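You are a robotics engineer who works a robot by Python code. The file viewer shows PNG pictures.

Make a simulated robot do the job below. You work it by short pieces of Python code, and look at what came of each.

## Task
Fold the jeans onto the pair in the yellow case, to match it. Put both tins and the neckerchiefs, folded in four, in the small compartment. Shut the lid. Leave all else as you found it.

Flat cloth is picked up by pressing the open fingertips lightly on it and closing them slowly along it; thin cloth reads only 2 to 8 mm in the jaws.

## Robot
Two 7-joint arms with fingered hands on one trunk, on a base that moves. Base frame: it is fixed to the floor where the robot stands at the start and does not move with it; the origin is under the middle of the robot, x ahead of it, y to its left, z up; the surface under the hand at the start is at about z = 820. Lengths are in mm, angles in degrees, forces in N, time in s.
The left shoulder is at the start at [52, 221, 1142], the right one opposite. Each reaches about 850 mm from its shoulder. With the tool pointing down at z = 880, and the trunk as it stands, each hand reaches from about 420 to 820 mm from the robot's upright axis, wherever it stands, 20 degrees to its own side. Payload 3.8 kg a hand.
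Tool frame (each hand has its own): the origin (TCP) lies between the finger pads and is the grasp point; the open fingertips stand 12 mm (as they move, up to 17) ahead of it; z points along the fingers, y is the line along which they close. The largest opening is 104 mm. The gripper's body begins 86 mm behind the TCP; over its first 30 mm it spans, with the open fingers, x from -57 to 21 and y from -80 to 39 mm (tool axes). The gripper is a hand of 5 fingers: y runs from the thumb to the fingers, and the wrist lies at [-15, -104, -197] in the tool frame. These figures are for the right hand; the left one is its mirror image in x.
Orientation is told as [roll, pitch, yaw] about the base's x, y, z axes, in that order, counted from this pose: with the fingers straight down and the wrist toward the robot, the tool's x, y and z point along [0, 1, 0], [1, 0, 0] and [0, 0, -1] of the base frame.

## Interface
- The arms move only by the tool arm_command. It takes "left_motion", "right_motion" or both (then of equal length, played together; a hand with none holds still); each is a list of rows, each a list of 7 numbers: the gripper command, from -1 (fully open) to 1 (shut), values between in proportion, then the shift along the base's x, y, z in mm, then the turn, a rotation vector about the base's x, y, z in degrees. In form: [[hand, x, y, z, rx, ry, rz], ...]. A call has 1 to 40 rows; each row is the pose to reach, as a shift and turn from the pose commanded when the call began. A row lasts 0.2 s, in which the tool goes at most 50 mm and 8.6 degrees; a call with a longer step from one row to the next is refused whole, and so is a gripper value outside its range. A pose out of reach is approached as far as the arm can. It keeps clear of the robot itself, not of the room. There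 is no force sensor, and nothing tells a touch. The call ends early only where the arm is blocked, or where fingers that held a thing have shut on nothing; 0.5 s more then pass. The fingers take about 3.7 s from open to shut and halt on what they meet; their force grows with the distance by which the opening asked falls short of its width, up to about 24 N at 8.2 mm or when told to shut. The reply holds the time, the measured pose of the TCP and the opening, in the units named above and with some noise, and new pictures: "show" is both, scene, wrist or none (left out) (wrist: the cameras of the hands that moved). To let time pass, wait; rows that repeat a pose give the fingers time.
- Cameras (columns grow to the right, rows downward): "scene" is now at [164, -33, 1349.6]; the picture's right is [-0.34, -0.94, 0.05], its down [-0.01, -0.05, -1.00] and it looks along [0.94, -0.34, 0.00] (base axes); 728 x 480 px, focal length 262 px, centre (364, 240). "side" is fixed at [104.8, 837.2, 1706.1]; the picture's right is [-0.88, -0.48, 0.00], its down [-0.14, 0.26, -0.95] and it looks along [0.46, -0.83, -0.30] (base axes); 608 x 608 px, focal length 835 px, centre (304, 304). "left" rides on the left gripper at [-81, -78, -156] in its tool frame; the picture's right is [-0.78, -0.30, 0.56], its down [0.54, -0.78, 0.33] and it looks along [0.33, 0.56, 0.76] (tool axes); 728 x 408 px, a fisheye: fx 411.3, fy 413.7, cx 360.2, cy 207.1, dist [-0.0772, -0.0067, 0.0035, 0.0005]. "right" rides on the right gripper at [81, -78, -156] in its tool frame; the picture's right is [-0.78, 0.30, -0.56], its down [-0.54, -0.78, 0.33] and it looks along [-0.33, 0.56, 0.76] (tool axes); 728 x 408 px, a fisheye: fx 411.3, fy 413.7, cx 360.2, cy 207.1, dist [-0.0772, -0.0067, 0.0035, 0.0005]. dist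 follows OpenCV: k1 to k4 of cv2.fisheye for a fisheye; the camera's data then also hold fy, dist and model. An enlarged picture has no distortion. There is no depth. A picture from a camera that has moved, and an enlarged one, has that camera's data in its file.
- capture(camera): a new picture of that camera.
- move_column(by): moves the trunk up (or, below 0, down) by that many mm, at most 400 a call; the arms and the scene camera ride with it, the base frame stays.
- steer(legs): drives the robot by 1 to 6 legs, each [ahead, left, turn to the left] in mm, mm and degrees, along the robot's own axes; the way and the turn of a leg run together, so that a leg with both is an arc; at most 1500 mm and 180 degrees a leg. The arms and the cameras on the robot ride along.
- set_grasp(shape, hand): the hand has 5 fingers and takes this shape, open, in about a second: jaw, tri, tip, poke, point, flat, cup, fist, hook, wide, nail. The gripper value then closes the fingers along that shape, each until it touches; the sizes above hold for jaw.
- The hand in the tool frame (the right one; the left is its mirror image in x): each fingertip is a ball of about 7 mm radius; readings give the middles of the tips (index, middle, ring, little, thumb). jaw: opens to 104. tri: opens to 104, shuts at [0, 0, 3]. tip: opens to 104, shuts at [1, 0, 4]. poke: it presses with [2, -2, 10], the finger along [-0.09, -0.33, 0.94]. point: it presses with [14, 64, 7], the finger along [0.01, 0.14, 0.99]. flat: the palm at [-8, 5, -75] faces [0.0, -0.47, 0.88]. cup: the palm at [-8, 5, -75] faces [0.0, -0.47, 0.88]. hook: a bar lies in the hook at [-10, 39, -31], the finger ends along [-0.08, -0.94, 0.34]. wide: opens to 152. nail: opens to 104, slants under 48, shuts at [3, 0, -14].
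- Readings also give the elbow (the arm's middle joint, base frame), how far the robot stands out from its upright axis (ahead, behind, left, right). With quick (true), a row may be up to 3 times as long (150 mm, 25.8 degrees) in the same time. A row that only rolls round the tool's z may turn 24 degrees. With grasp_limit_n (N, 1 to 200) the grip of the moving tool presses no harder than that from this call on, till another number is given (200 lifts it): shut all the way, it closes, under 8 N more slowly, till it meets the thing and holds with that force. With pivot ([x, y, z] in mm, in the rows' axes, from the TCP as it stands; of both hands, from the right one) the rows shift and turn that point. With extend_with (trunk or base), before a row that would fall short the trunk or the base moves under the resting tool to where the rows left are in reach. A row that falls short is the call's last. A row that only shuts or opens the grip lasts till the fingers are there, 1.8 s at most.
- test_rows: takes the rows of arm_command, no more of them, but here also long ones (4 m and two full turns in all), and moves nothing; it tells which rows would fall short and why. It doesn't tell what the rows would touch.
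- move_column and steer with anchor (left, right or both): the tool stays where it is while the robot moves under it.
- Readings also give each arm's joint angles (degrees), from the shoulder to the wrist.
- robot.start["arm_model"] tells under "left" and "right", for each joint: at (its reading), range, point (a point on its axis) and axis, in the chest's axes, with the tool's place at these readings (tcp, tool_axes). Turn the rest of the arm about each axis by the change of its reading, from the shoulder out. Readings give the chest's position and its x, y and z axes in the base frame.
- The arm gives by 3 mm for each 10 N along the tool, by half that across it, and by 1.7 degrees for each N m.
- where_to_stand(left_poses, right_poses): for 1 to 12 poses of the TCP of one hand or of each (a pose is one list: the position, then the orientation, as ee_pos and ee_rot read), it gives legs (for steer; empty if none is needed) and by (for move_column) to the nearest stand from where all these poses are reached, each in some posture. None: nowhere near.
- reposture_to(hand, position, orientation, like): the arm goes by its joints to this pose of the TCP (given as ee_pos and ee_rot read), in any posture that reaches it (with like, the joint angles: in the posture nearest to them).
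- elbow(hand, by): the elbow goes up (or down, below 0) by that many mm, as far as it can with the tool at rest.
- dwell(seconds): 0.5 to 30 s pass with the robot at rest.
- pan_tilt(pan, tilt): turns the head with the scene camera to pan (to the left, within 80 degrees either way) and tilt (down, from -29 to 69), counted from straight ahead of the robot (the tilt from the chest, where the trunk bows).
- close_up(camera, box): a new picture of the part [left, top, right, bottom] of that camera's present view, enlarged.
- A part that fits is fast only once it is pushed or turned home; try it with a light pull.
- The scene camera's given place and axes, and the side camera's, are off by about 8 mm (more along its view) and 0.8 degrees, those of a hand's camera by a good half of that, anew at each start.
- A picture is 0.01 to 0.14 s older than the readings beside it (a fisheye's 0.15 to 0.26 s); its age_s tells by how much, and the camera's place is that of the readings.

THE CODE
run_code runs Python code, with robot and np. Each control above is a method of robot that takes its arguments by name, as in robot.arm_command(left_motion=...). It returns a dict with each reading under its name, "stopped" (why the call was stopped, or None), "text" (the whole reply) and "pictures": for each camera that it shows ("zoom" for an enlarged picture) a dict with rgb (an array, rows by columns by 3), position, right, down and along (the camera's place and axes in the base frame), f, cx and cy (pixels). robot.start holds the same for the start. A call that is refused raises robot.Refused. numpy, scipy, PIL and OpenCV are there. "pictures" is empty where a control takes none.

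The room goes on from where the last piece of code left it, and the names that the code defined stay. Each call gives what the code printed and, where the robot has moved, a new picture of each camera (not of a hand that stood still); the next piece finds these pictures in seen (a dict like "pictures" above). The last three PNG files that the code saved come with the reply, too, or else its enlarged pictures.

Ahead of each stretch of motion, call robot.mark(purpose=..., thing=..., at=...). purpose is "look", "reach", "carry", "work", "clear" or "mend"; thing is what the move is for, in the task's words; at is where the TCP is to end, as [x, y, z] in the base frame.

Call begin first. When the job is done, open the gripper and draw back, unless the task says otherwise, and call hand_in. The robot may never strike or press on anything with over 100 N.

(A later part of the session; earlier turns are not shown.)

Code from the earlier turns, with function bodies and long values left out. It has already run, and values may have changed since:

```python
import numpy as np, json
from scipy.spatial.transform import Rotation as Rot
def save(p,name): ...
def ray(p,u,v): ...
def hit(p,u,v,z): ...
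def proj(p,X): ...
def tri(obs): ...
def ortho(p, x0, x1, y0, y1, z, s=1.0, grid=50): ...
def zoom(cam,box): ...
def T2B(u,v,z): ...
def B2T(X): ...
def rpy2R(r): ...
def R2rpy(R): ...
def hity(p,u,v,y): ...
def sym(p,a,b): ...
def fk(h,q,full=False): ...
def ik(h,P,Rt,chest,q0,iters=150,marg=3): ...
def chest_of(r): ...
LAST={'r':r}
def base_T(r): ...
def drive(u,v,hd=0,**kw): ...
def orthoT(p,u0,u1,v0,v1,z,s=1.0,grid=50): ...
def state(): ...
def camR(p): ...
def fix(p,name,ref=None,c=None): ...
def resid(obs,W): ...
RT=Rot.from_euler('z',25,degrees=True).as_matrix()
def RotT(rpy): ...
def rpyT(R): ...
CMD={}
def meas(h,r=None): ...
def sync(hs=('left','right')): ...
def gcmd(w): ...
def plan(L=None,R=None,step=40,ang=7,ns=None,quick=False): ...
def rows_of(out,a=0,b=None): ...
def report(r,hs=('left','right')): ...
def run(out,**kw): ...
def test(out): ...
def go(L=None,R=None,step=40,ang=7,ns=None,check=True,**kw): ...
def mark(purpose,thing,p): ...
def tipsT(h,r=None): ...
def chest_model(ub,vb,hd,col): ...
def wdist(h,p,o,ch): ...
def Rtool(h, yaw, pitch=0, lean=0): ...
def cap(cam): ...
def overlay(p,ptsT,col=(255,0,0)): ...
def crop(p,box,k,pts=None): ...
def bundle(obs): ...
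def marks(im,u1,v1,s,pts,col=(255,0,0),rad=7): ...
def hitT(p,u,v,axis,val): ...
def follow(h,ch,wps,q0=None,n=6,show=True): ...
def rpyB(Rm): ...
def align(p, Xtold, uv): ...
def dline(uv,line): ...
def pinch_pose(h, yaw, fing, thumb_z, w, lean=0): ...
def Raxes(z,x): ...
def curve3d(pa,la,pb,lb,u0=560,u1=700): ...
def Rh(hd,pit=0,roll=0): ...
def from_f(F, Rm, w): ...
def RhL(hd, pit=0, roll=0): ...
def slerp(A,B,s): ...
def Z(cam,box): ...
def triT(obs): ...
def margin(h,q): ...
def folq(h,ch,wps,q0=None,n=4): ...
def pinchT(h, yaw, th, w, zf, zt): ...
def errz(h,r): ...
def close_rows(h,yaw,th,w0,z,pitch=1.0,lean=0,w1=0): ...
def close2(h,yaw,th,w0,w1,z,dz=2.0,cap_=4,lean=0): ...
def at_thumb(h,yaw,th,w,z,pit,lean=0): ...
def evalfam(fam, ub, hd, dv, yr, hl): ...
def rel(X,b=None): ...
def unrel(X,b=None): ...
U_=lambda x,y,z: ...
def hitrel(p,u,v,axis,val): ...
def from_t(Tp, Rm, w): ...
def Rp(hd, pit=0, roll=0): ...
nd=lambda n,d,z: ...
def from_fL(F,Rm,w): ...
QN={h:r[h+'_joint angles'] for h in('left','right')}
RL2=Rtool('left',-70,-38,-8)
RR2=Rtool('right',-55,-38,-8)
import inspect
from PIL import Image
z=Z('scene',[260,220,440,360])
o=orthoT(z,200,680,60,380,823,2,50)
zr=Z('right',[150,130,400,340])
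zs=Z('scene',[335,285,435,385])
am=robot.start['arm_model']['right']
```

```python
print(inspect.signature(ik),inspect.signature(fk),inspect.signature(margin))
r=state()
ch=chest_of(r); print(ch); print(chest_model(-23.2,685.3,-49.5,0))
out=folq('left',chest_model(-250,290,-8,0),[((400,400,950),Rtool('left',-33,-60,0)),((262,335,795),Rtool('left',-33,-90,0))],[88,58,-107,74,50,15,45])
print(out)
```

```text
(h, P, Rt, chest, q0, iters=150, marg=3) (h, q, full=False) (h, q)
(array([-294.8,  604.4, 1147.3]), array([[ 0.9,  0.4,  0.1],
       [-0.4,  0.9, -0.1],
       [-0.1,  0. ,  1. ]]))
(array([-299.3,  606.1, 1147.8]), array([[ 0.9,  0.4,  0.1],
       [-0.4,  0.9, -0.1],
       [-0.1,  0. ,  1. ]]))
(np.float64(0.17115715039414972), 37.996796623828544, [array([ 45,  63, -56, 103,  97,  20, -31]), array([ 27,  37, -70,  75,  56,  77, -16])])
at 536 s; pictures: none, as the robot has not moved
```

```python
qL0=[88,58,-107,74,50,15,45]; qR0=[48,42,-96,136,-40,-95,97]
for ub in (-120,-180,-250):
  for col in (0,-100):
    for pit in (-90,-105):
        ch=chest_model(ub,320,-8,col)
        a=folq('left',ch,[((330,420,950),Rtool('left',-33,-60,0)),((230,350,790),Rtool('left',-33,pit,0)),((275,335,790),Rtool('left',-33,pit,0))],qL0)
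        b=folq('right',ch,[((180,150,850),Rtool('right',0,-60,0)),((230,190,780),Rtool('right',17,pit,0)),((275,205,780),Rtool('right',17,pit,0))],qR0)
        print(ub,col,pit,'L %.1f %.0f'%a[:2],a[2][-1],'R %.1f %.0f'%b[:2],b[2][-1])
```

```text
-120 0 -90 L 0.2 3 [ 21  40 -81  88  57  84 -32] R 0.2 9 [  45   34 -112   83 -102  -99  143]
-120 0 -105 L 0.2 3 [ 23  29 -79  69  49 100 -25] R 0.3 3 [  37   24 -102   62 -114 -109  152]
-120 -100 -90 L 85.0 3 [  46   56 -100  119   67   85  -51] R 72.1 3 [  71   45 -127  115  -99 -100  126]
-120 -100 -105 L 85.0 3 [ 43  47 -95 106  56  95 -45] R 72.1 3 [  66   38 -122  101 -109 -109  129]
-180 0 -90 L 0.2 13 [ 25  37 -76  81  57  80 -26] R 0.3 12 [  47   30 -108   74  -99  -94  149]
-180 0 -105 L 0.1 13 [ 28  25 -75  59  50  98 -17] R 0.1 3 [  43   17 -106   49 -104 -109  159]
-180 -100 -90 L 39.5 3 [ 32  54 -75 114  64  72 -41] R 61.9 3 [  73   43 -120  109  -94  -94  132]
-180 -100 -105 L 39.5 3 [ 34  44 -75 100  53  86 -34] R 61.9 3 [  68   35 -118   94 -103 -106  136]
-250 0 -90 L 0.3 25 [ 31  32 -72  69  57  77 -17] R 0.0 14 [  50   22 -105   60  -97  -89  158]
-250 0 -105 L 0.2 17 [ 34  16 -71  41  50  98  -6] R 10.6 3 [  49    6 -113   32  -90 -107  169]
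-250 -100 -90 L 0.2 7 [ 39  50 -73 105  67  68 -34] R 33.6 3 [  69   40 -108   99  -93  -85  139]
-250 -100 -105 L 0.3 7 [ 40  40 -73  90  56  83 -26] R 33.6 3 [  66   31 -107   82 -102  -99  146]
at 536 s; pictures: none, as the robot has not moved
```

```python
def comp_path(h,V,ty,ln):
    s=1 if h=='right' else -1
    R=lambda p,l=0: Rtool(h,s*ty,p,l)
    return [((430,V,1335),R(-65)),((435,V,1220),R(-55)),((640,V,1030),R(-40)),((560,V,1000),R(-35)),((465,V,895),R(-30)),((420,V,1000),R(-40))]
def elbows(h,ch,qs):
    out=[]
    for q in qs:
        f=fk(h,np.array(q,float),True)
        out.append(f)
    return out
f=fk('right',np.array(qR0,float),True); print(len(f)); print(f)
```

```text
4
(array([ 415.7,  -44.5, -240.6]), array([[-0. ,  0.7,  0.7],
       [ 1. , -0.1,  0.1],
       [ 0.1,  0.7, -0.7]]), array([[  39.7, -152. ,    0.2],
       [  39.7, -221. ,    0.2],
       [  88.1, -279.6,  -43.3],
       [ 213.6, -394.6, -160.4],
       [ 223.2, -288.2, -182.4],
       [ 200.4,  -66.3, -183.7],
       [ 255.1,  -65.5, -189.6]]), array([[ 0. , -1. ,  0. ],
       [-0.7,  0. , -0.7],
       [ 0.6, -0.7, -0.5],
       [ 0.7,  0.1,  0.7],
       [-0.1,  1. , -0. ],
       [ 0.1,  0. ,  1. ],
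       [ 1. ,  0. , -0.1]]))
at 536 s; pictures: none, as the robot has not moved
```

```python
def armpts(h,ch,q):
    f=fk(h,np.array(q,float),True)
    return B2T(ch[0]+ (ch[1].T@f[2].T).T) if False else np.array([B2T(ch[0]+f[2][i]@ch[1]) for i in range(7)])
print(armpts('right',chest_of(state()),state()['right_joint angles']))
qLp=[25,37,-76,81,57,80,-26]; qRp=[47,30,-108,74,-99,-94,149]
ch=chest_model(-200,320,-8,0)
for h,q,V in (('left',qLp,335),('right',qRp,205)):
    s=1 if h=='right' else -1
    a=folq(h,ch,[((262,V,795),Rtool(h,-8+s*25,-90,0)),((300,V-5,950),Rtool(h,-8+s*22,-80,0)),((330,V-10,1150),Rtool(h,-8+s*20,-70,0)),((300,V-10,1335),Rtool(h,-8+s*20,-65,0))],q)
    print(h,a)
    globals()['qh_'+h]=a[2][-1]
for ub,vb,hd in [(-40,-560,-20),(0,-560,-25),(40,-560,-30),(-40,-600,-15),(-80,-620,-10),(-100,-660,-5),(-60,-660,-10),(0,-640,-15)]:
  for col in (0,120):
    ch=chest_model(ub,vb,hd,col)
    res=[]
    for h,V in (('left',-755),('right',-885)):
        a=folq(h,ch,comp_path(h,V,20,0),globals()['qh_'+h])
        E=np.array([armpts(h,ch,q)[3] for q in a[2]])
        res.append('%s %.0f m%.0f elbV %.0f z %.0f'%(h[0],a[0],a[1],E[:,1].min(),E[:,2].min()))
    print(ub,vb,hd,col,res)
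```

```text
[[  25.3  520.4 1162. ]
 [  24.3  451.5 1166.2]
 [  77.4  390.4 1132.8]
 [ 216.2  268.7 1040. ]
 [ 229.2  373.9 1014. ]
 [ 208.1  595.3  998. ]
 [ 263.1  595.7  999.2]]
left (np.float64(86.85036417196066), 3.0, [array([ 26,  37, -76,  81,  58,  79, -25]), array([ 28,  54, -63, 119,  85,  53, -50]), array([ 53,  58, -49, 139, 157,  48, -98]), array([ 167,   54, -144,  133,  161,   48,  -42])])
right (np.float64(0.054864421576351984), 10.27168447870119, [array([  49,   31, -108,   77,  -99,  -92,  148]), array([  64,   50, -100,  115,  -79,  -71,  128]), array([ 87,  57, -83, 134, -25, -57,  99]), array([115,  55, -71, 129,  26, -59,  76])])
-40 -560 -20 0 ['l 323 m3 elbV -520 z 1359', 'r 0 m22 elbV -1069 z 1152']
-40 -560 -20 120 ['l 202 m3 elbV -454 z 1051', 'r 0 m27 elbV -1058 z 1183']
0 -560 -25 0 ['l 212 m3 elbV -465 z 902', 'r 0 m12 elbV -1074 z 1161']
0 -560 -25 120 ['l 0 m3 elbV -415 z 1055', 'r 0 m23 elbV -1066 z 1184']
40 -560 -30 0 ['l 232 m3 elbV -416 z 903', 'r 0 m16 elbV -1080 z 1168']
40 -560 -30 120 ['l 0 m3 elbV -406 z 1060', 'r 0 m20 elbV -1070 z 1189']
-40 -600 -15 0 ['l 298 m3 elbV -571 z 1382', 'r 0 m14 elbV -1098 z 1131']
-40 -600 -15 120 ['l 177 m3 elbV -537 z 1024', 'r 0 m18 elbV -1086 z 1175']
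-80 -620 -10 0 ['l 153 m3 elbV -612 z 917', 'r 0 m16 elbV -1107 z 1125']
-80 -620 -10 120 ['l 221 m3 elbV -650 z 994', 'r 0 m20 elbV -1102 z 1172']
-100 -660 -5 0 ['l 128 m3 elbV -688 z 913', 'r 0 m14 elbV -1135 z 1118']
-100 -660 -5 120 ['l 12 m3 elbV -737 z 998', 'r 0 m17 elbV -1135 z 1178']
-60 -660 -10 0 ['l 148 m3 elbV -630 z 895', 'r 0 m9 elbV -1148 z 1124']
-60 -660 -10 120 ['l 153 m3 elbV -656 z 986', 'r 0 m13 elbV -1142 z 1175']
0 -640 -15 0 ['l 283 m3 elbV -611 z 1353', 'r 0 m3 elbV -1138 z 1130']
0 -640 -15 120 ['l 170 m3 elbV -533 z 1002', 'r 0 m7 elbV -1130 z 1180']
at 536 s; pictures: none, as the robot has not moved
```

```python
def armpts(h,ch,q):
    f=fk(h,np.array(q,float),True)
    return np.array([B2T(ch[0]+ch[1]@f[2][i]) for i in range(7)])
print(armpts('right',chest_of(state()),state()['right_joint angles'])[3])
ch=chest_model(-200,300,-8,0)
for h,q,V in (('left',qRp,335),('right',qRp,205)):
    s=1 if h=='right' else -1
    a=folq(h,ch,[((262,V,795),Rtool(h,-8+s*25,-90,0)),((300,V-5,950),Rtool(h,-8+s*22,-80,0)),((330,V-10,1150),Rtool(h,-8+s*20,-70,0)),((330,V-10,1335),Rtool(h,-8+s*20,-65,0))],q)
    print(h,a)
    globals()['qh_'+h]=a[2][-1]
for ub,vb,hd in [(-40,-560,-20),(0,-560,-25),(40,-560,-30),(-40,-600,-15),(-80,-620,-10),(-100,-660,-5),(-60,-660,-10),(0,-640,-15),(-100,-560,-20),(-100,-600,-25)]:
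  for col in (0,120):
    ch=chest_model(ub,vb,hd,col)
    res=[]
    for h,V in (('left',-755),('right',-885)):
        a=folq(h,ch,comp_path(h,V,20,0),globals()['qh_'+h])
        E=np.array([armpts(h,ch,q)[3] for q in a[2]])
        res.append('%s %.0f m%.0f elbV %.0f z %.0f'%(h[0],a[0],a[1],E[:,1].min(),E[:,2].min()))
    print(ub,vb,hd,col,res)
```

```text
[-187.4  273.7  956.1]
left (np.float64(0.2034518914323637), 4.032664251273502, [array([  49,   39, -110,   82, -101,  -95,  150]), array([  64,   60, -104,  120,  -84,  -71,  133]), array([ 90,  70, -86, 140, -27, -52, 105]), array([119,  64, -76, 129,  29, -50,  75])])
right (np.float64(0.07095608713402388), 10.978892501313538, [array([  49,   29, -108,   77,  -99,  -92,  146]), array([  63,   47, -100,  115,  -78,  -71,  125]), array([ 86,  53, -82, 133, -25, -60,  96]), array([112,  48, -70, 123,  23, -59,  74])])
-40 -560 -20 0 ['l 0 m15 elbV -379 z 1099', 'r 0 m22 elbV -1078 z 1101']
-40 -560 -20 120 ['l 0 m17 elbV -383 z 1160', 'r 0 m27 elbV -1071 z 1153']
0 -560 -25 0 ['l 0 m5 elbV -416 z 1099', 'r 0 m19 elbV -1073 z 1099']
0 -560 -25 120 ['l 0 m6 elbV -410 z 1165', 'r 0 m23 elbV -1066 z 1155']
40 -560 -30 0 ['l 0 m3 elbV -492 z 1164', 'r 0 m16 elbV -1067 z 1100']
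40 -560 -30 120 ['l 0 m3 elbV -522 z 1255', 'r 0 m20 elbV -1057 z 1155']
-40 -600 -15 0 ['l 0 m15 elbV -373 z 1099', 'r 0 m14 elbV -1120 z 1092']
-40 -600 -15 120 ['l 0 m17 elbV -385 z 1160', 'r 0 m18 elbV -1115 z 1148']
-80 -620 -10 0 ['l 0 m20 elbV -379 z 1095', 'r 0 m16 elbV -1139 z 1088']
-80 -620 -10 120 ['l 0 m22 elbV -410 z 1161', 'r 0 m20 elbV -1135 z 1148']
-100 -660 -5 0 ['l 0 m21 elbV -402 z 1096', 'r 0 m14 elbV -1175 z 1090']
-100 -660 -5 120 ['l 0 m23 elbV -440 z 1161', 'r 0 m17 elbV -1170 z 1154']
-60 -660 -10 0 ['l 0 m11 elbV -374 z 1097', 'r 0 m9 elbV -1178 z 1086']
-60 -660 -10 120 ['l 0 m13 elbV -399 z 1164', 'r 0 m13 elbV -1174 z 1151']
0 -640 -15 0 ['l 0 m4 elbV -392 z 1104', 'r 0 m3 elbV -1159 z 1091']
0 -640 -15 120 ['l 0 m5 elbV -394 z 1166', 'r 0 m7 elbV -1154 z 1154']
-100 -560 -20 0 ['l 0 m25 elbV -369 z 1096', 'r 0 m3 elbV -1075 z 1131']
-100 -560 -20 120 ['l 0 m28 elbV -400 z 1157', 'r 136 m3 elbV -1064 z 1129']
-100 -600 -25 0 ['l 0 m14 elbV -364 z 1098', 'r 0 m3 elbV -1104 z 1109']
-100 -600 -25 120 ['l 0 m17 elbV -393 z 1166', 'r 30 m20 elbV -1091 z 1152']
at 536 s; pictures: none, as the robot has not moved
```

```python
def comp_path(h,V,yaw):
    R=lambda p,l=0: Rtool(h,yaw,p,l)
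    return [((430,V,1335),R(-62)),((435,V,1220),R(-55)),((640,V,1030),R(-42)),((560,V,1000),R(-38)),((465,V,895),R(-35)),((420,V,1000),R(-40))]
def toolpt(h,pos,Rm,p):
    p=np.array(p,float).copy()
    if h=='left': p[0]*=-1
    return np.array(pos,float)+RT.T@(Rm@p)
print(toolpt('right',(0,0,0),Rtool('right',0,0,0),(81,-78,-156)),toolpt('left',(0,0,0),Rtool('left',0,0,0),(81,-78,-156)))
ch=chest_model(-200,300,-8,0)
for h,q,V,y in (('left',qRp,335,-8-33),('right',qRp,205,-8+8)):
    a=folq(h,ch,[((262,V,795),Rtool(h,y,-90,0)),((320,V-5,950),Rtool(h,y,-80,0)),((400,V-10,1150),Rtool(h,y,-70,0)),((380,V-10,1335),Rtool(h,y,-62,0))],q)
    print(h,a)
    globals()['qh_'+h]=a[2][-1]
for ub,vb,hd in [(-40,-560,-20),(0,-560,-25),(-20,-520,-25),(0,-520,-30),(-40,-540,-25),(-60,-560,-25),(-40,-600,-15),(-20,-560,-20),(-40,-560,-30)]:
  for col in (0,120):
    ch=chest_model(ub,vb,hd,col)
    res=[]
    for h,V,y in (('left',-755,-32),('right',-885,7)):
        a=folq(h,ch,comp_path(h,V,y),globals()['qh_'+h])
        E=np.array([armpts(h,ch,q)[3] for q in a[2]])
        res.append('%s %.0f m%.0f elbV %.0f z %.0f'%(h[0],a[0],a[1],E[:,1].min(),E[:,2].min()))
    print(ub,vb,hd,col,res)
for a,b in zip(comp_path('left',-755,-32),comp_path('right',-885,7)):
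    print(toolpt('left',*a,(81,-78,-156)),toolpt('right',*b,(81,-78,-156)),toolpt('left',*a,(-15,-104,-197)),toolpt('right',*b,(-15,-104,-197)))
```

```text
[-78.  81. 156.] [-78. -81. 156.]
left (np.float64(0.20670369480489167), 13.833727004731344, [array([  52,   40, -112,   80, -105,  -94,  158]), array([  72,   62, -108,  114,  -92,  -64,  151]), array([ 98,  68, -94, 120, -50, -28, 136]), array([ 155,   60, -121,  113,   27,  -15,   92])])
right (np.float64(0.08322162225099715), 16.90539280263259, [array([  43,   23, -102,   76,  -93,  -98,  131]), array([ 56,  38, -92, 110, -73, -79, 111]), array([ 78,  37, -73, 117, -27, -66,  85]), array([101,  31, -59, 111,  13, -74,  62])])
-40 -560 -20 0 ['l 0 m12 elbV -390 z 1204', 'r 0 m15 elbV -1078 z 1026']
-40 -560 -20 120 ['l 0 m13 elbV -408 z 1226', 'r 0 m19 elbV -1070 z 1089']
0 -560 -25 0 ['l 0 m5 elbV -419 z 1216', 'r 0 m11 elbV -1075 z 1023']
0 -560 -25 120 ['l 0 m8 elbV -437 z 1235', 'r 0 m15 elbV -1065 z 1086']
-20 -520 -25 0 ['l 0 m11 elbV -405 z 1210', 'r 0 m19 elbV -1035 z 1031']
-20 -520 -25 120 ['l 0 m12 elbV -418 z 1231', 'r 0 m23 elbV -1025 z 1094']
0 -520 -30 0 ['l 0 m7 elbV -426 z 1217', 'r 0 m20 elbV -1030 z 1026']
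0 -520 -30 120 ['l 0 m10 elbV -438 z 1235', 'r 0 m24 elbV -1018 z 1097']
-40 -540 -25 0 ['l 0 m11 elbV -395 z 1207', 'r 0 m21 elbV -1053 z 1022']
-40 -540 -25 120 ['l 0 m13 elbV -413 z 1232', 'r 0 m25 elbV -1043 z 1088']
-60 -560 -25 0 ['l 0 m11 elbV -385 z 1199', 'r 0 m23 elbV -1069 z 1017']
-60 -560 -25 120 ['l 0 m13 elbV -408 z 1227', 'r 0 m27 elbV -1059 z 1087']
-40 -600 -15 0 ['l 0 m11 elbV -380 z 1198', 'r 0 m8 elbV -1119 z 1034']
-40 -600 -15 120 ['l 0 m13 elbV -400 z 1222', 'r 0 m11 elbV -1113 z 1095']
-20 -560 -20 0 ['l 0 m10 elbV -399 z 1209', 'r 0 m11 elbV -1079 z 1031']
-20 -560 -20 120 ['l 0 m12 elbV -413 z 1231', 'r 0 m15 elbV -1071 z 1091']
-40 -560 -30 0 ['l 0 m6 elbV -401 z 1204', 'r 0 m23 elbV -1064 z 1013']
-40 -560 -30 120 ['l 0 m8 elbV -429 z 1236', 'r 0 m27 elbV -1053 z 1085']
[ 239.2 -731.3 1339.4] [ 247.1 -825.9 1339.4] [ 249.  -624.2 1335.7] [ 210.7 -927.  1335.7]
[ 245.8 -732.3 1245.6] [ 253.9 -825.6 1245.6] [ 255.5 -625.2 1247.8] [ 217.5 -926.8 1247.8]
[ 459.4 -737.7 1093.7] [ 469.  -824.4 1093.7] [ 470.6 -631.5 1106.8] [ 434.3 -925.4 1106.8]
[ 383.5 -740.2 1074.9] [ 393.8 -823.8 1074.9] [ 395.6 -634.6 1091.2] [ 360.1 -924.7 1091.2]
[ 292.  -742.4  978. ] [ 302.9 -823.3  978. ] [ 304.9 -637.3  996.7] [ 270.1 -924.   996.7]
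[ 241.4 -738.9 1069.4] [ 251.3 -824.1 1069.4] [ 253.  -633.  1084.1] [ 217.1 -925.  1084.1]
at 536 s; pictures: none, as the robot has not moved
```

```python
robot.mark(purpose='look',thing='floor behind the robot',at=[float(x) for x in state()['right_ee_pos']])
r=robot.pan_tilt(pan=-80,tilt=38)
p=cap('scene')
pts=[(u,v,0) for u in (-800,-600,-400) for v in (-400,-200,0,200,400,600)]
Image.fromarray(overlay(p,pts)).save('o.png')
print(B2T(p['position']))
```

```text
[ -30.8  570.9 1289.5]
at 538 s; pictures: scene, side, o.png
```

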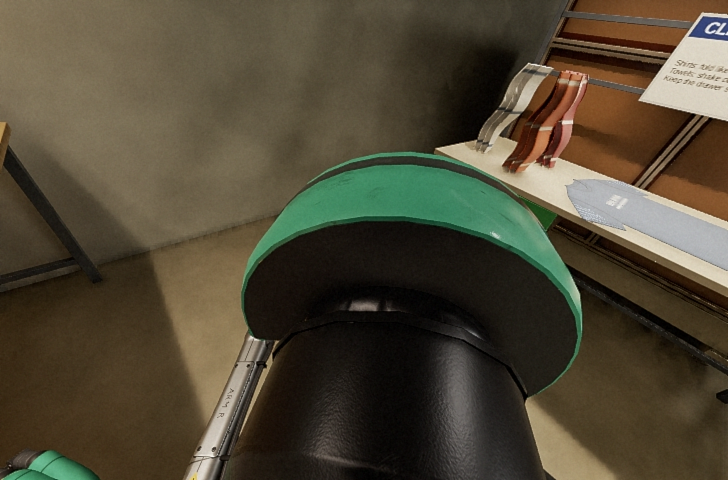

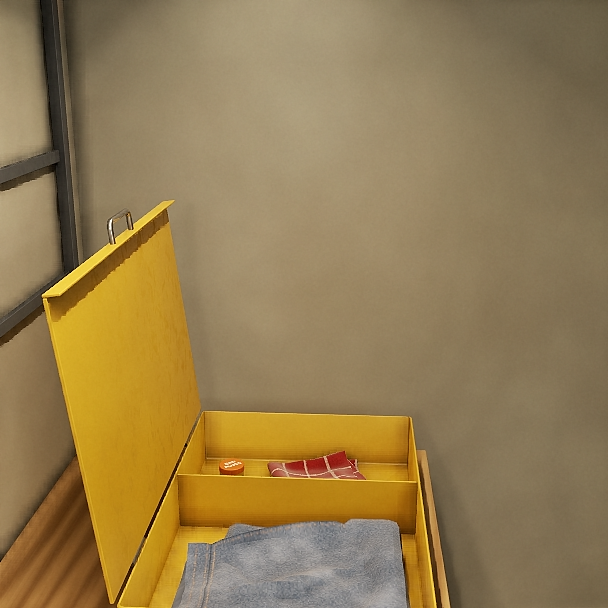

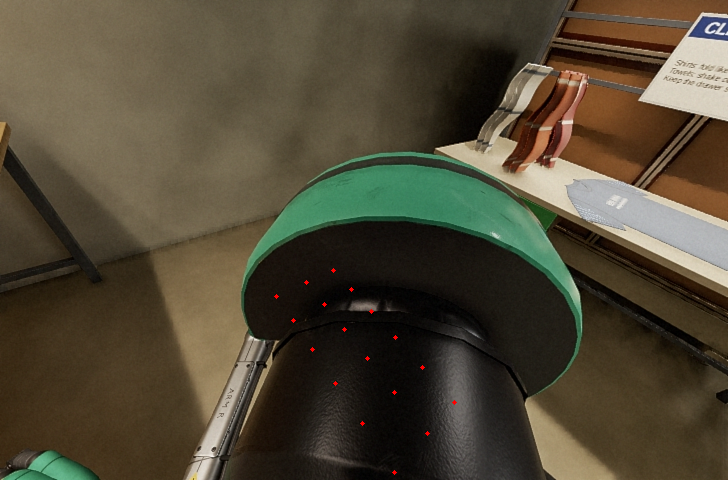

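```python
for z in (700,820,900):
    print(z,hitT(p,436,149,2,z),hitT(p,600,233,2,z),hitT(p,727,290,2,z))
print(hitT(p,720,397,2,0),hitT(p,585,285,2,100),hitT(p,560,430,2,0),hitT(p,200,420,2,0),hitT(p,250,225,2,0))
z=Z('scene',[480,150,728,420]); save(z,'z.png')
```

```text
700 [-1648.6  -449.    700. ] [-1579.7   592.5   700. ] [-1623.2  1026.4   700. ]
820 [-1319.3  -241.4   820. ] [-1264.5   588.1   820. ] [-1299.1   933.7   820. ]
900 [-1099.7  -103.    900. ] [-1054.3   585.1   900. ] [-1083.    871.9   900. ]
[-2061.   1518.7     0. ] [-2173.2   742.2   100. ] [-1109.9   978.6     0. ] [107.8  -0.3   0. ] [ -531.3 -1117.4     0. ]
at 538 s; pictures: z.png
```

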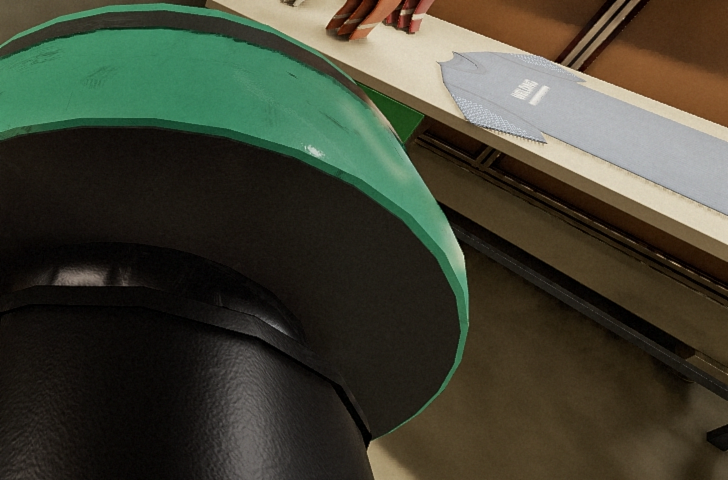

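```python
def after2now(posT,yaw,Bnew,Bnow):
    a=np.radians(Bnow[2]-Bnew[2]); d=np.array(posT[:2])-np.array(Bnew[:2])
    return (Bnow[0]+np.cos(a)*d[0]-np.sin(a)*d[1],Bnow[1]+np.sin(a)*d[0]+np.cos(a)*d[1],posT[2]),yaw+Bnow[2]-Bnew[2]
r=state(); Bnow=base_T(r); print(Bnow)
Bnew=(-185,300,-8)
chn=chest_model(*Bnew,0); ch=chest_of(r)
a=folq('left',chn,[((262,335,795),Rtool('left',-41,-90,0)),((200,400,850),Rtool('left',-41,-80,0)),((250,410,980),Rtool('left',-41,-60,0))],qRp); print(a)
qt=a[2][-1]
q0=np.array(r['left_joint angles'])
for s in np.linspace(0,1,9):
    q=q0+(qt-q0)*s
    f=fk('left',q,True); P=B2T(ch[0]+ch[1]@f[0]); A=armpts('left',ch,q)
    print(q.round(),P,'elb',A[3],'wr',A[5])
print(after2now((250,410,980),-41,Bnew,Bnow))
```

```text
[-23.2 685.3 -49.5]
(np.float64(8.824904907471494), 3.0, [array([  51,   41, -113,   82, -106,  -95,  156]), array([  56,   67, -120,  113, -110,  -85,  150]), array([  79,   97, -110,  141,  -93,  -37,  155])])
[  88.   58. -107.   74.   50.   15.   45.] [648.2 343.3 872.7] elb [ 472.   805.5 1102.2] wr [618.4 547.  960.2]
[  87.   63. -107.   83.   32.    8.   59.] [615.6 377.3 833.3] elb [ 469.2  830.8 1102.4] wr [594.1 567.1 949.7]
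[  86.   68. -108.   91.   14.    2.   72.] [590.8 410.4 808. ] elb [ 464.4  855.7 1103.7] wr [567.2 587.4 942.6]
[  85.   73. -108.   99.   -4.   -5.   86.] [570.9 437.2 798.2] elb [ 457.7  880.  1106.1] wr [538.  607.6 939.3]
[  84.   78. -108.  108.  -22.  -11.  100.] [551.  454.7 804.6] elb [ 449.   903.5 1109.7] wr [506.9 627.4 939.8]
[  83.   82. -109.  116.  -40.  -18.  114.] [526.  462.9 827.1] elb [ 438.5  926.  1114.3] wr [474.3 646.4 944.1]
[  81.   87. -109.  124.  -57.  -24.  128.] [491.2 464.9 864.7] elb [ 426.3  947.3 1120.1] wr [440.5 664.3 952.4]
[  80.   92. -110.  133.  -75.  -31.  141.] [443.2 466.  915.3] elb [ 412.5  967.3 1127. ] wr [406.  681.  964.4]
[  79.   97. -110.  141.  -93.  -37.  155.] [381.3 472.8 975.2] elb [ 397.2  985.7 1134.8] wr [371.2 696.2 980.1]
((np.float64(375.44065781674954), np.float64(479.4788524512838), 980), np.float64(-82.5))
at 538 s; pictures: none, as the robot has not moved
```

```python
A_=((625,385,985),Rtool('left',-72,-48,-6))
a=folq('left',ch,[((649,344,872),RL2),A_],q0); print(a); qa=a[2][-1]
b=folq('left',chn,[((262,335,795),Rtool('left',-41,-90,0)),((215,385,850),Rtool('left',-41,-85,0)),((330,390,980),Rtool('left',-41,-68,0))],qRp); print(b)
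qt=b[2][-1]
for s in np.linspace(0,1,9):
    q=qa+(qt-qa)*s
    f=fk('left',q,True); P=B2T(ch[0]+ch[1]@f[0]); A=armpts('left',ch,q)
    print(q.round(),P,'elb',A[3],'wr',A[5])
print(after2now((330,390,980),-41,Bnew,Bnow))
```

```text
(np.float64(0.03218235171210395), 39.225884209649394, [array([  89,   58, -108,   74,   49,   15,   46]), array([ 91,  75, -98,  95,  52,  12,  37])])
(np.float64(0.06363252538915097), 15.764184279122901, [array([  51,   41, -113,   82, -106,  -95,  156]), array([  55,   61, -117,  107, -110,  -89,  151]), array([  80,   81, -107,  126,  -89,  -45,  156])])
[ 91.  75. -98.  95.  52.  12.  37.] [625.9 385.6 984.6] elb [ 456.8  887.5 1124.2] wr [ 593.1  600.4 1038. ]
[ 90.  76. -99.  99.  34.   5.  52.] [601.6 396.1 936.1] elb [ 455.1  891.6 1121.8] wr [ 572.6  600.2 1022.9]
[  88.   76. -100.  103.   17.   -2.   67.] [587.9 409.2 900.4] elb [ 453.3  895.6 1119.5] wr [ 551.3  601.3 1008.9]
[  87.   77. -101.  107.   -1.   -9.   82.] [580.2 419.3 880.2] elb [ 451.5  899.8 1117.4] wr [529.3 603.6 996.2]
[  86.   78. -102.  110.  -18.  -16.   96.] [572.5 423.  876.1] elb [ 449.5  903.9 1115.6] wr [506.8 607.1 984.8]
[  84.   79. -104.  114.  -36.  -24.  111.] [558.3 420.  887. ] elb [ 447.5  908.  1113.9] wr [483.9 611.7 975. ]
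[  83.   80. -105.  118.  -54.  -31.  126.] [531.8 412.8 910.5] elb [ 445.4  912.2 1112.5] wr [460.7 617.3 966.8]
[  81.   80. -106.  122.  -71.  -38.  141.] [489.2 406.8 943. ] elb [ 443.2  916.4 1111.3] wr [437.3 623.7 960.3]
[  80.   81. -107.  126.  -89.  -45.  156.] [430.1 409.1 979.7] elb [ 441.   920.5 1110.2] wr [413.9 630.9 955.7]
((np.float64(422.1047145155549), np.float64(411.4901341782448), 980), np.float64(-82.5))
at 538 s; pictures: none, as the robot has not moved
```

```python
pr,yr=after2now((160,185,860),0,Bnew,Bnow); print(pr,yr)
mark('clear','green neckerchief',(625,385,1000))
r=go(L=[((625,385,1000),Rtool('left',-72,-48,-6),50)],R=[(pr,Rtool('right',yr,-65,0),50)])
pl,yl=after2now((330,390,995),-41,Bnew,Bnow)
import traceback
def rpyB(Rm):
    R0=np.array([[0,1,0],[1,0,0],[0,0,-1]],float).T
    return Rot.from_matrix(Rm@R0.T).as_euler('xyz',degrees=True)
print(rpyB(CMD['left'][1]),r['left_ee_rot'])
mark('reach','green neckerchief',pl)
try:
    r=robot.reposture_to(hand='left',position=[float(x) for x in T2B(*pl)],orientation=[float(x) for x in rpyB(Rtool('left',yl,-68,0))],like=[80,83,-107,126,-89,-43,155])
    LAST['r']=r; sync(); report(r)
except robot.Refused as e: print('refused',e)
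```

```text
(np.float64(158.94513209719838), np.float64(370.5996196131747), 860) -41.5
test 5 rows: every row is in reach
t 539.4 rows 5
left T [ 623.6  383.8 1000.4] rpy [ -6.1 -47.9 -71.7] err [-1.4 -1.2  0.4] w 48.0 elbow [ 455.8  889.9 1127.9] q [ 93  76 -98  96  50  10  41]
right T [159.1 370.3 859.6] rpy [ -0.6 -65.1 -40.9] err [ 0.2 -0.3 -0.4] w 47.7 elbow [-218.9  273.2  966. ] q [  48   47 -114  129  -80  -96  105]
[ -6. -48. -47.] [-6.1, -47.9, -46.7]
left T [421.8 411.4 995.5] rpy [  0.1 -67.9 -82.5] err [0. 0. 0.] w 48.4 elbow [ 435.2  931.2 1110.9] q [ 72  83 -97 129 -88 -42 154]
right T [159.  370.7 859.8] rpy [ -0.5 -65.  -41. ] err [0. 0. 0.] w 47.7 elbow [-219.1  273.1  965.1] q [  48   47 -114  129  -79  -96  105]
at 543 s; pictures: scene, right, left, side
```

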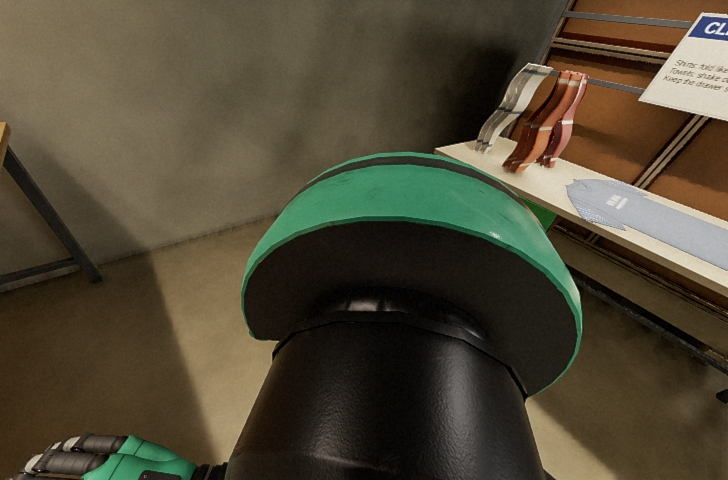

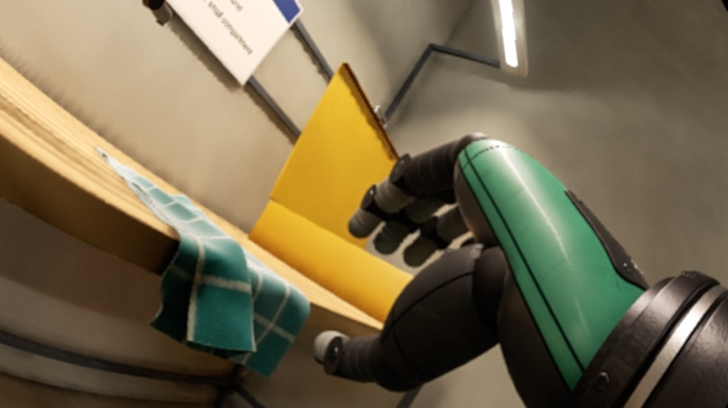

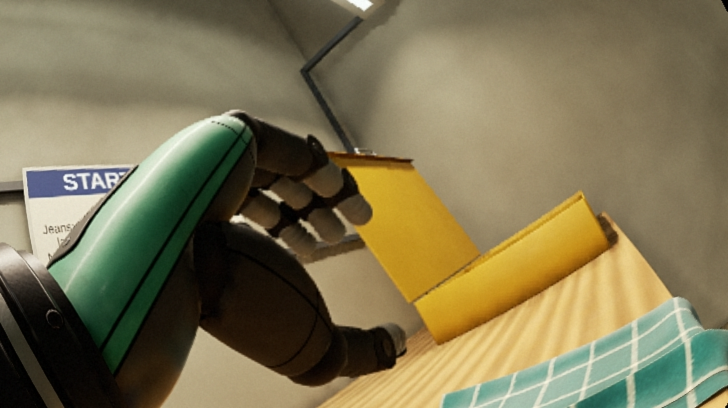

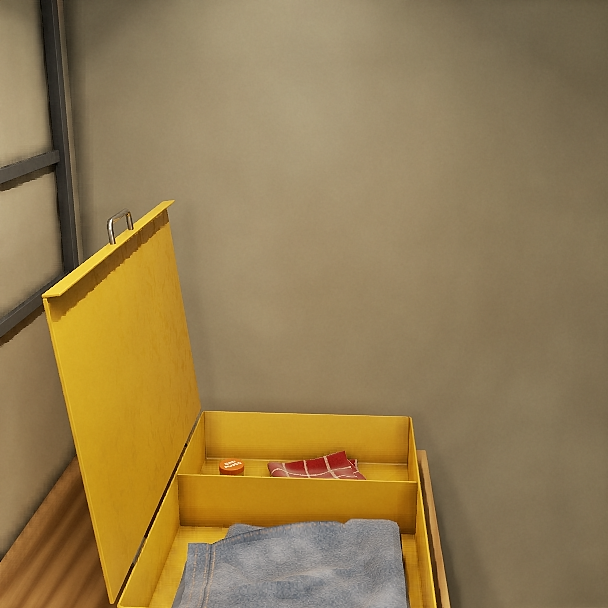

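```python
zr0=Z('right',[90,130,390,400])
mark('reach','green neckerchief',(160,185,860))
r=drive(*Bnew)
r=robot.pan_tilt(pan=0,tilt=36); LAST['r']=r; sync(); report(r); BS=base_T(r); print(BS)
zs=Z('scene',[280,180,480,380]); save(zs,'zs.png')
save(zr0,'zr0.png')
```

```text
base T [-179.8  294.6   -7.1] stopped None
left T [330.9 390.4 994.8] rpy [  0.1 -67.9 -40.4] err [0. 0. 0.] w 48.4 elbow [  -8.2  784.9 1110.9] q [ 72  83 -97 129 -88 -42 155]
right T [162.4 183.9 860.5] rpy [ -0.1 -65.    0.8] err [0. 0. 0.] w 47.7 elbow [ -52.9 -141.9  964.9] q [  48   47 -114  129  -80  -96  105]
[-179.7  294.9   -7.1]
at 548 s; pictures: scene, right, left, side, zs.png, zr0.png
```

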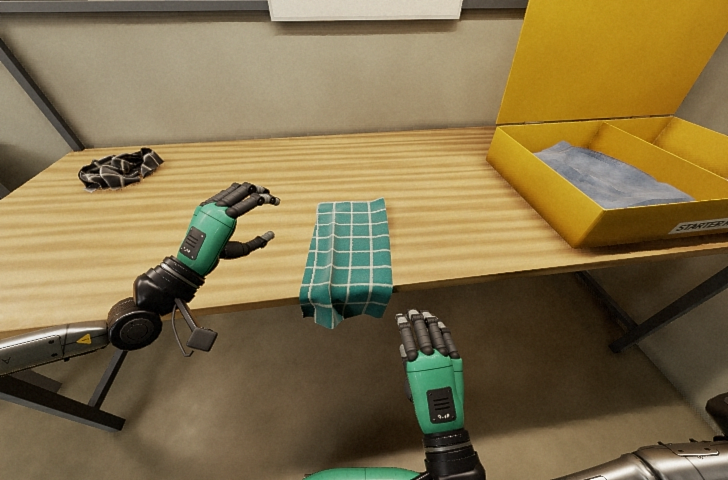

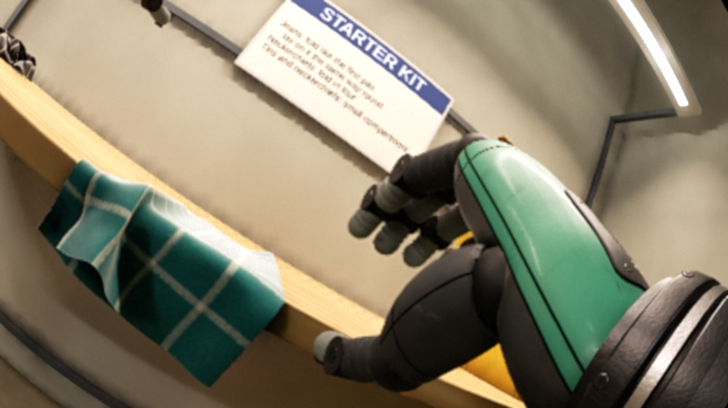

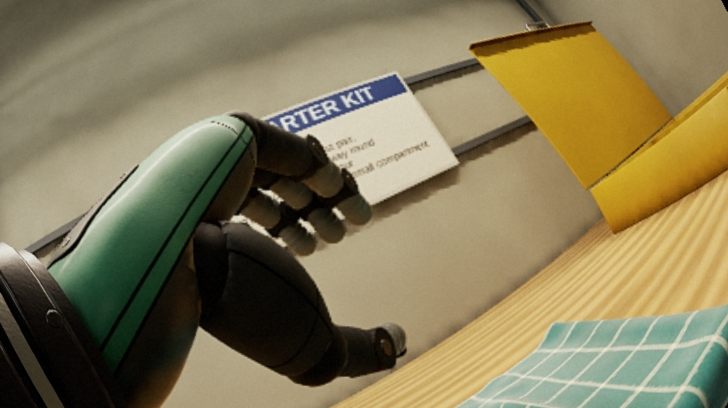

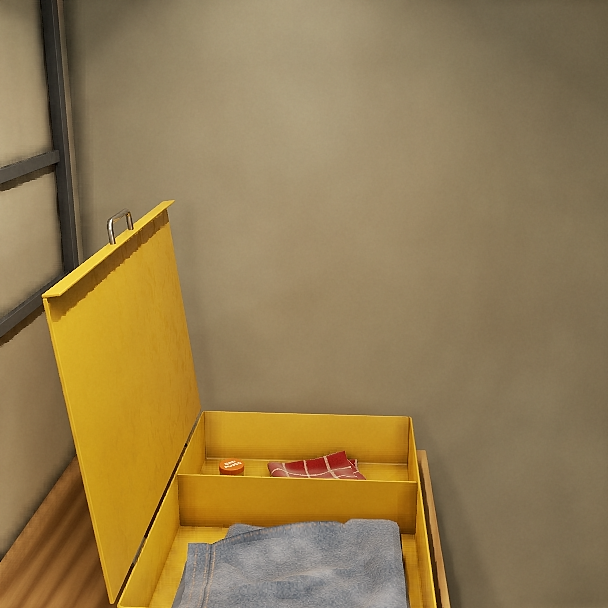

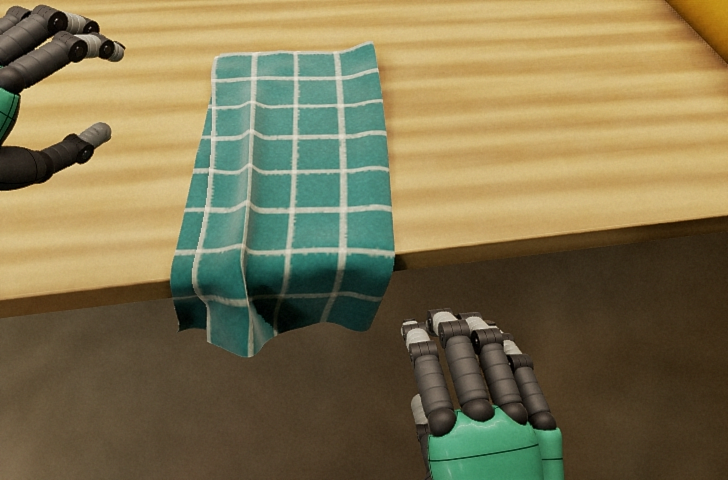

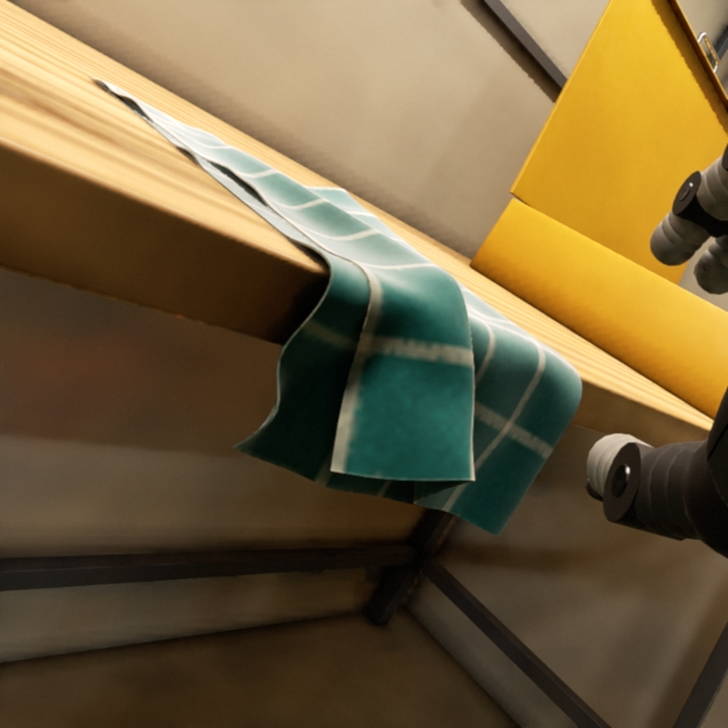

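```python
zs=Z('scene',[290,265,410,345]); save(zs,'zs.png')
zr=Z('right',[20,140,320,408]); save(zr,'zr.png')
print(zs['rgb'].shape,zr['rgb'].shape)
```

```text
(480, 728, 3) (728, 728, 3)
at 548 s; pictures: zs.png, zr.png
```

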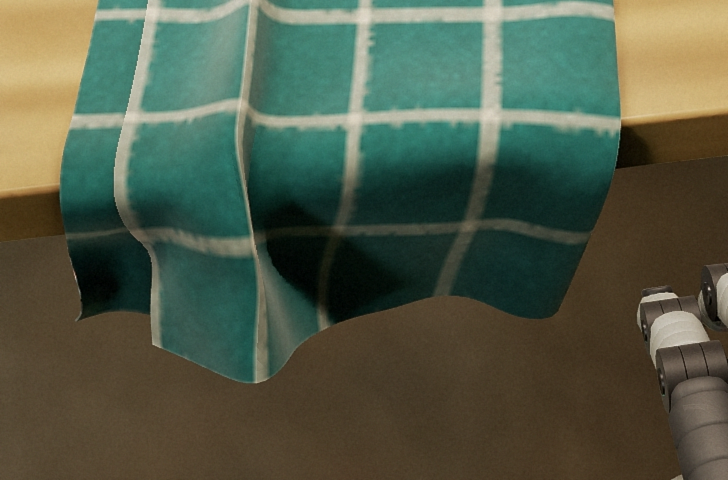

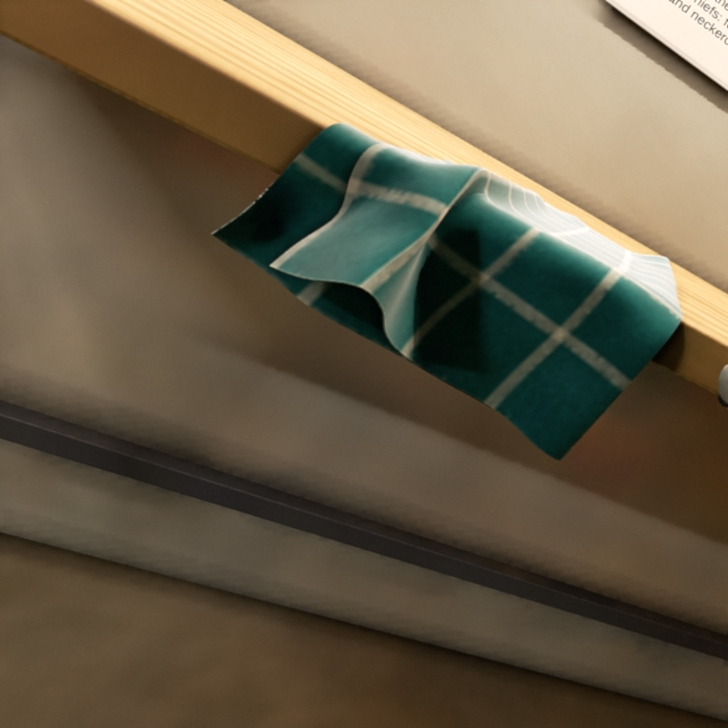

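```python
for n,a,b in [('lowcorner',(212,234),(77,320)),('topcorner',(271,265),(153,344)),('top L1',(352,189),(140,236)),('ridge end',(366,288),(260,382)),('line2 end',(405,352),(323,327)),('line1 end',(490,402),(441,295)),('creasecorner',(560,460),(557,315)),('x line1',(561,334),(474,226)),('x line2',(483,280),(339,231)),('crease L1',(626,384),(588,237)),('low L1',(300,157),(66,236)),('tableedge low',(652,360),(616,168)),('tableedge lowL',(280,174),(64,236))]:
    print(n,triT([(zr,*a),(zs,*b)]))
for u,v in ((10,192),(640,118),(720,113)): print(hitT(zs,u,v,2,820))
for u,v in ((10,240),(640,165),(720,158)): print(hitT(zs,u,v,0,286))
for u,v in ((10,40),(250,158),(700,387)): print(hitT(zr,u,v,0,286))
```

```text
lowcorner (array([269. , 368.4, 766.1]), array([1.3, 1.3]))
topcorner (array([253.6, 340.8, 769.8]), array([1.2, 1.2]))
top L1 (array([274.8, 340.6, 806. ]), array([1., 1.]))
ridge end (array([225.7, 303.5, 785.7]), array([0.8, 0.8]))
line2 end (array([257.8, 281.5, 758.8]), array([0.6, 0.6]))
line1 end (array([270.2, 237.4, 749.1]), array([0.2, 0.2]))
creasecorner (array([260.5, 194.7, 741.2]), array([0.4, 0.4]))
x line1 (array([272. , 225.9, 791.1]), array([1., 1.]))
x line2 (array([272.7, 272.6, 797.2]), array([0.4, 0.4]))
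crease L1 (array([265.9, 184.7, 784.7]), array([0.8, 0.8]))
low L1 (array([277.8, 365.3, 807.2]), array([1.7, 1.7]))
tableedge low (array([285.7, 172.4, 797.1]), array([2.1, 2.1]))
tableedge lowL (array([285.3, 368.9, 795.5]), array([0.9, 0.9]))
[289.  384.1 820. ]
[289.8 162.3 820. ]
[288.1 133.4 820. ]
[286.  388.7 795.4]
[286.  161.2 796.1]
[286.  130.8 794.5]
[286.  464.1 794.3]
[286.  380.5 795.7]
[286.  140.6 795.9]
at 548 s; pictures: none, as the robot has not moved
```

```python
RLp=Rtool('left',-43,-90,0); RRp=Rtool('right',3,-90,0)
print(from_t((225,395,745),RLp,104))
def FT(h,tp,Rm,w):
    p=np.array([0.0,-(w/2+7.7),2.8])
    return (tuple(np.array(tp,float)-RT.T@(Rm@p)),Rm,w)
print(FT('left',(225,395,745),RLp,104)[0])
Lq=[((250,405,960),Rtool('left',-42,-76,0),70),FT('left',(205,405,830),Rtool('left',-43,-86,0),90),FT('left',(232,388,744),RLp,104)]
Rq=[((170,192,838),Rtool('right',2,-75,0),70),FT('right',(185,205,750),Rtool('right',3,-86,0),90),FT('right',(222,209,726),RRp,104)]
print([x[0] for x in Lq+Rq])
out=plan(Lq,Rq,step=35,ang=6); 
out2=plan(Lq+[FT('left',(298,326,746),RLp,104)],Rq+[FT('right',(296,212,728),RRp,104)],step=35,ang=6)
print(test(out2))
```

```text
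((np.float64(222.38686881079366), np.float64(396.88985327155234), np.float64(804.7)), array([[ 0.3,  0. ,  1. ],
       [ 1. , -0. , -0.3],
       [ 0. ,  1. , -0. ]]), 104)
(np.float64(222.95220963546632), np.float64(396.909595408175), np.float64(804.7))
[(250, 405, 960), (np.float64(205.64577568337467), np.float64(404.39780443299225), np.float64(882.7669435751762)), (np.float64(229.95220963546632), np.float64(389.909595408175), np.float64(803.7)), (170, 192, 838), (np.float64(185.88177672283126), np.float64(205.04621195986707), np.float64(802.7669435751762)), (np.float64(219.20383730268722), np.float64(208.85345932251977), np.float64(785.7))]
test 12 rows: right hand would fall short: row 3, 4, 5, 6, 7, 8, 9, 10, 11, 12 (row 3: the arm would meet the robot's body; short by 9.0 mm and 3.0 degrees; another posture of the arm reaches the last pose; with extend_with the robot looks for a place from which the rows are in reach)
False
at 548 s; pictures: scene, side
```

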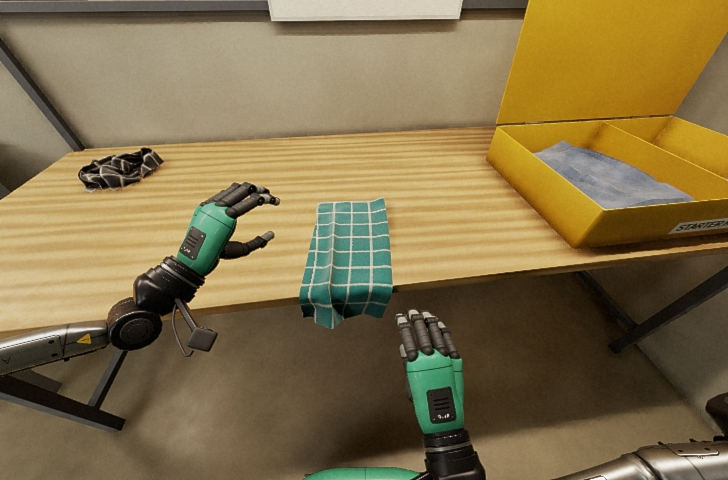

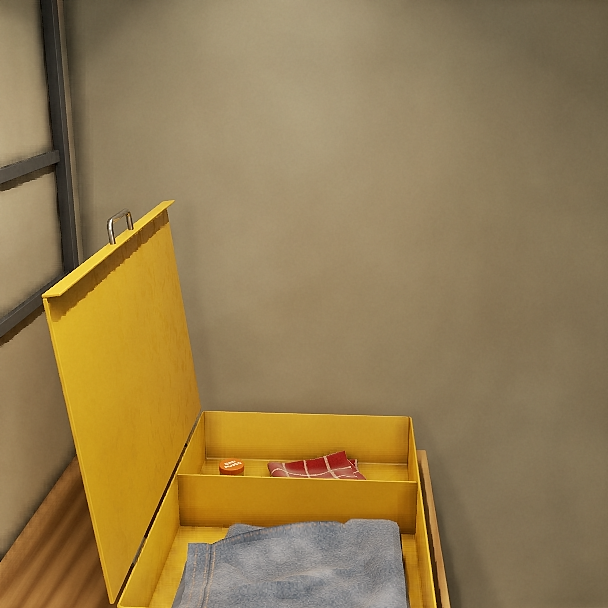

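```python
def tst(L=None,R=None,**k):
    o=plan(L,R,**k); return test(o)
for pit in (-90,-84,-78):
  for yaw in (3,10):
    Rm=Rtool('right',yaw,pit,0)
    Rq=[FT('right',(205,200,780),Rtool('right',yaw,-70,0),75),FT('right',(235,208,726),Rtool('right',yaw,max(pit,-80),0),100),FT('right',(296,212,728),Rm,104),FT('right',(267,212,760),Rm,70),FT('right',(236,212,806),Rm,0)]
    print(pit,yaw); tst(R=Rq,step=35,ang=6)
```

```text
-90 3
test 8 rows: every row is in reach
-90 10
test 8 rows: every row is in reach
-84 3
test 9 rows: every row is in reach
-84 10
test 9 rows: every row is in reach
-78 3
test 10 rows: every row is in reach
-78 10
test 10 rows: every row is in reach
at 548 s; pictures: scene, side
```

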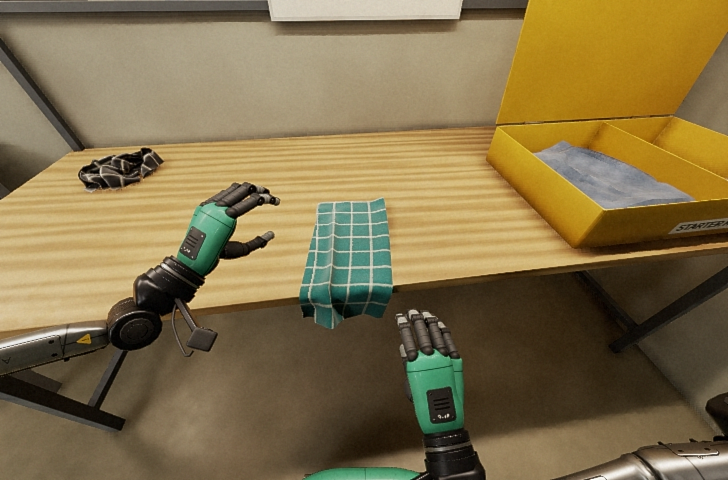

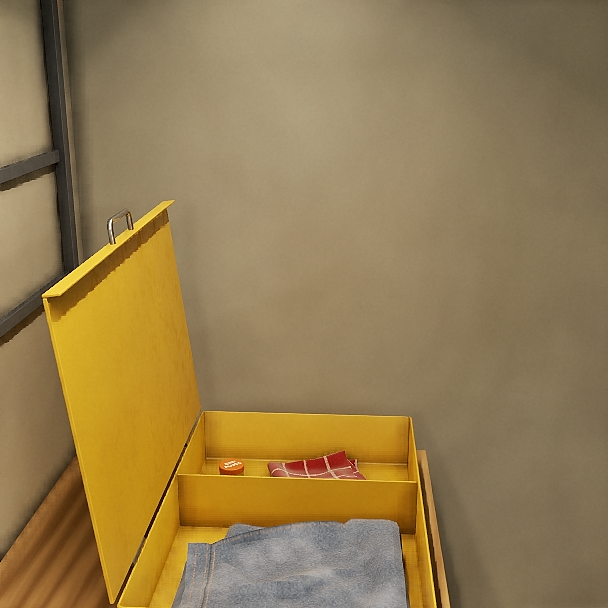

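```python
RRp=Rtool('right',6,-90,0)
Lq=[((250,405,960),Rtool('left',-42,-76,0),70),FT('left',(210,405,830),Rtool('left',-43,-84,0),90),FT('left',(240,380,744),RLp,104)]
Rq=[((185,192,840),Rtool('right',3,-68,0),70),FT('right',(205,200,760),Rtool('right',5,-73,0),90),FT('right',(240,207,724),Rtool('right',6,-84,0),104)]
ok=tst(Lq+[FT('left',(298,326,746),RLp,104),FT('left',(268,326,776),RLp,80),FT('left',(252,326,812),RLp,0)],Rq+[FT('right',(296,212,728),RRp,104),FT('right',(267,212,760),RRp,70),FT('right',(236,212,806),RRp,0)],step=35,ang=6)
if ok:
    mark('reach','green neckerchief',(250,326,815))
    r=go(Lq,Rq,step=30,ang=6)
    print(tipsT('left'),tipsT('right'))
    zs=Z('scene',[250,240,450,400]); save(zs,'zs.png')
```

```text
test 14 rows: right hand would fall short: row 7 (row 7: the arm would meet the robot's body; short by 7.0 mm and 2.0 degrees; another posture of the arm reaches the last pose; with extend_with the robot looks for a place from which the rows are in reach)
at 548 s; pictures: scene, side
```

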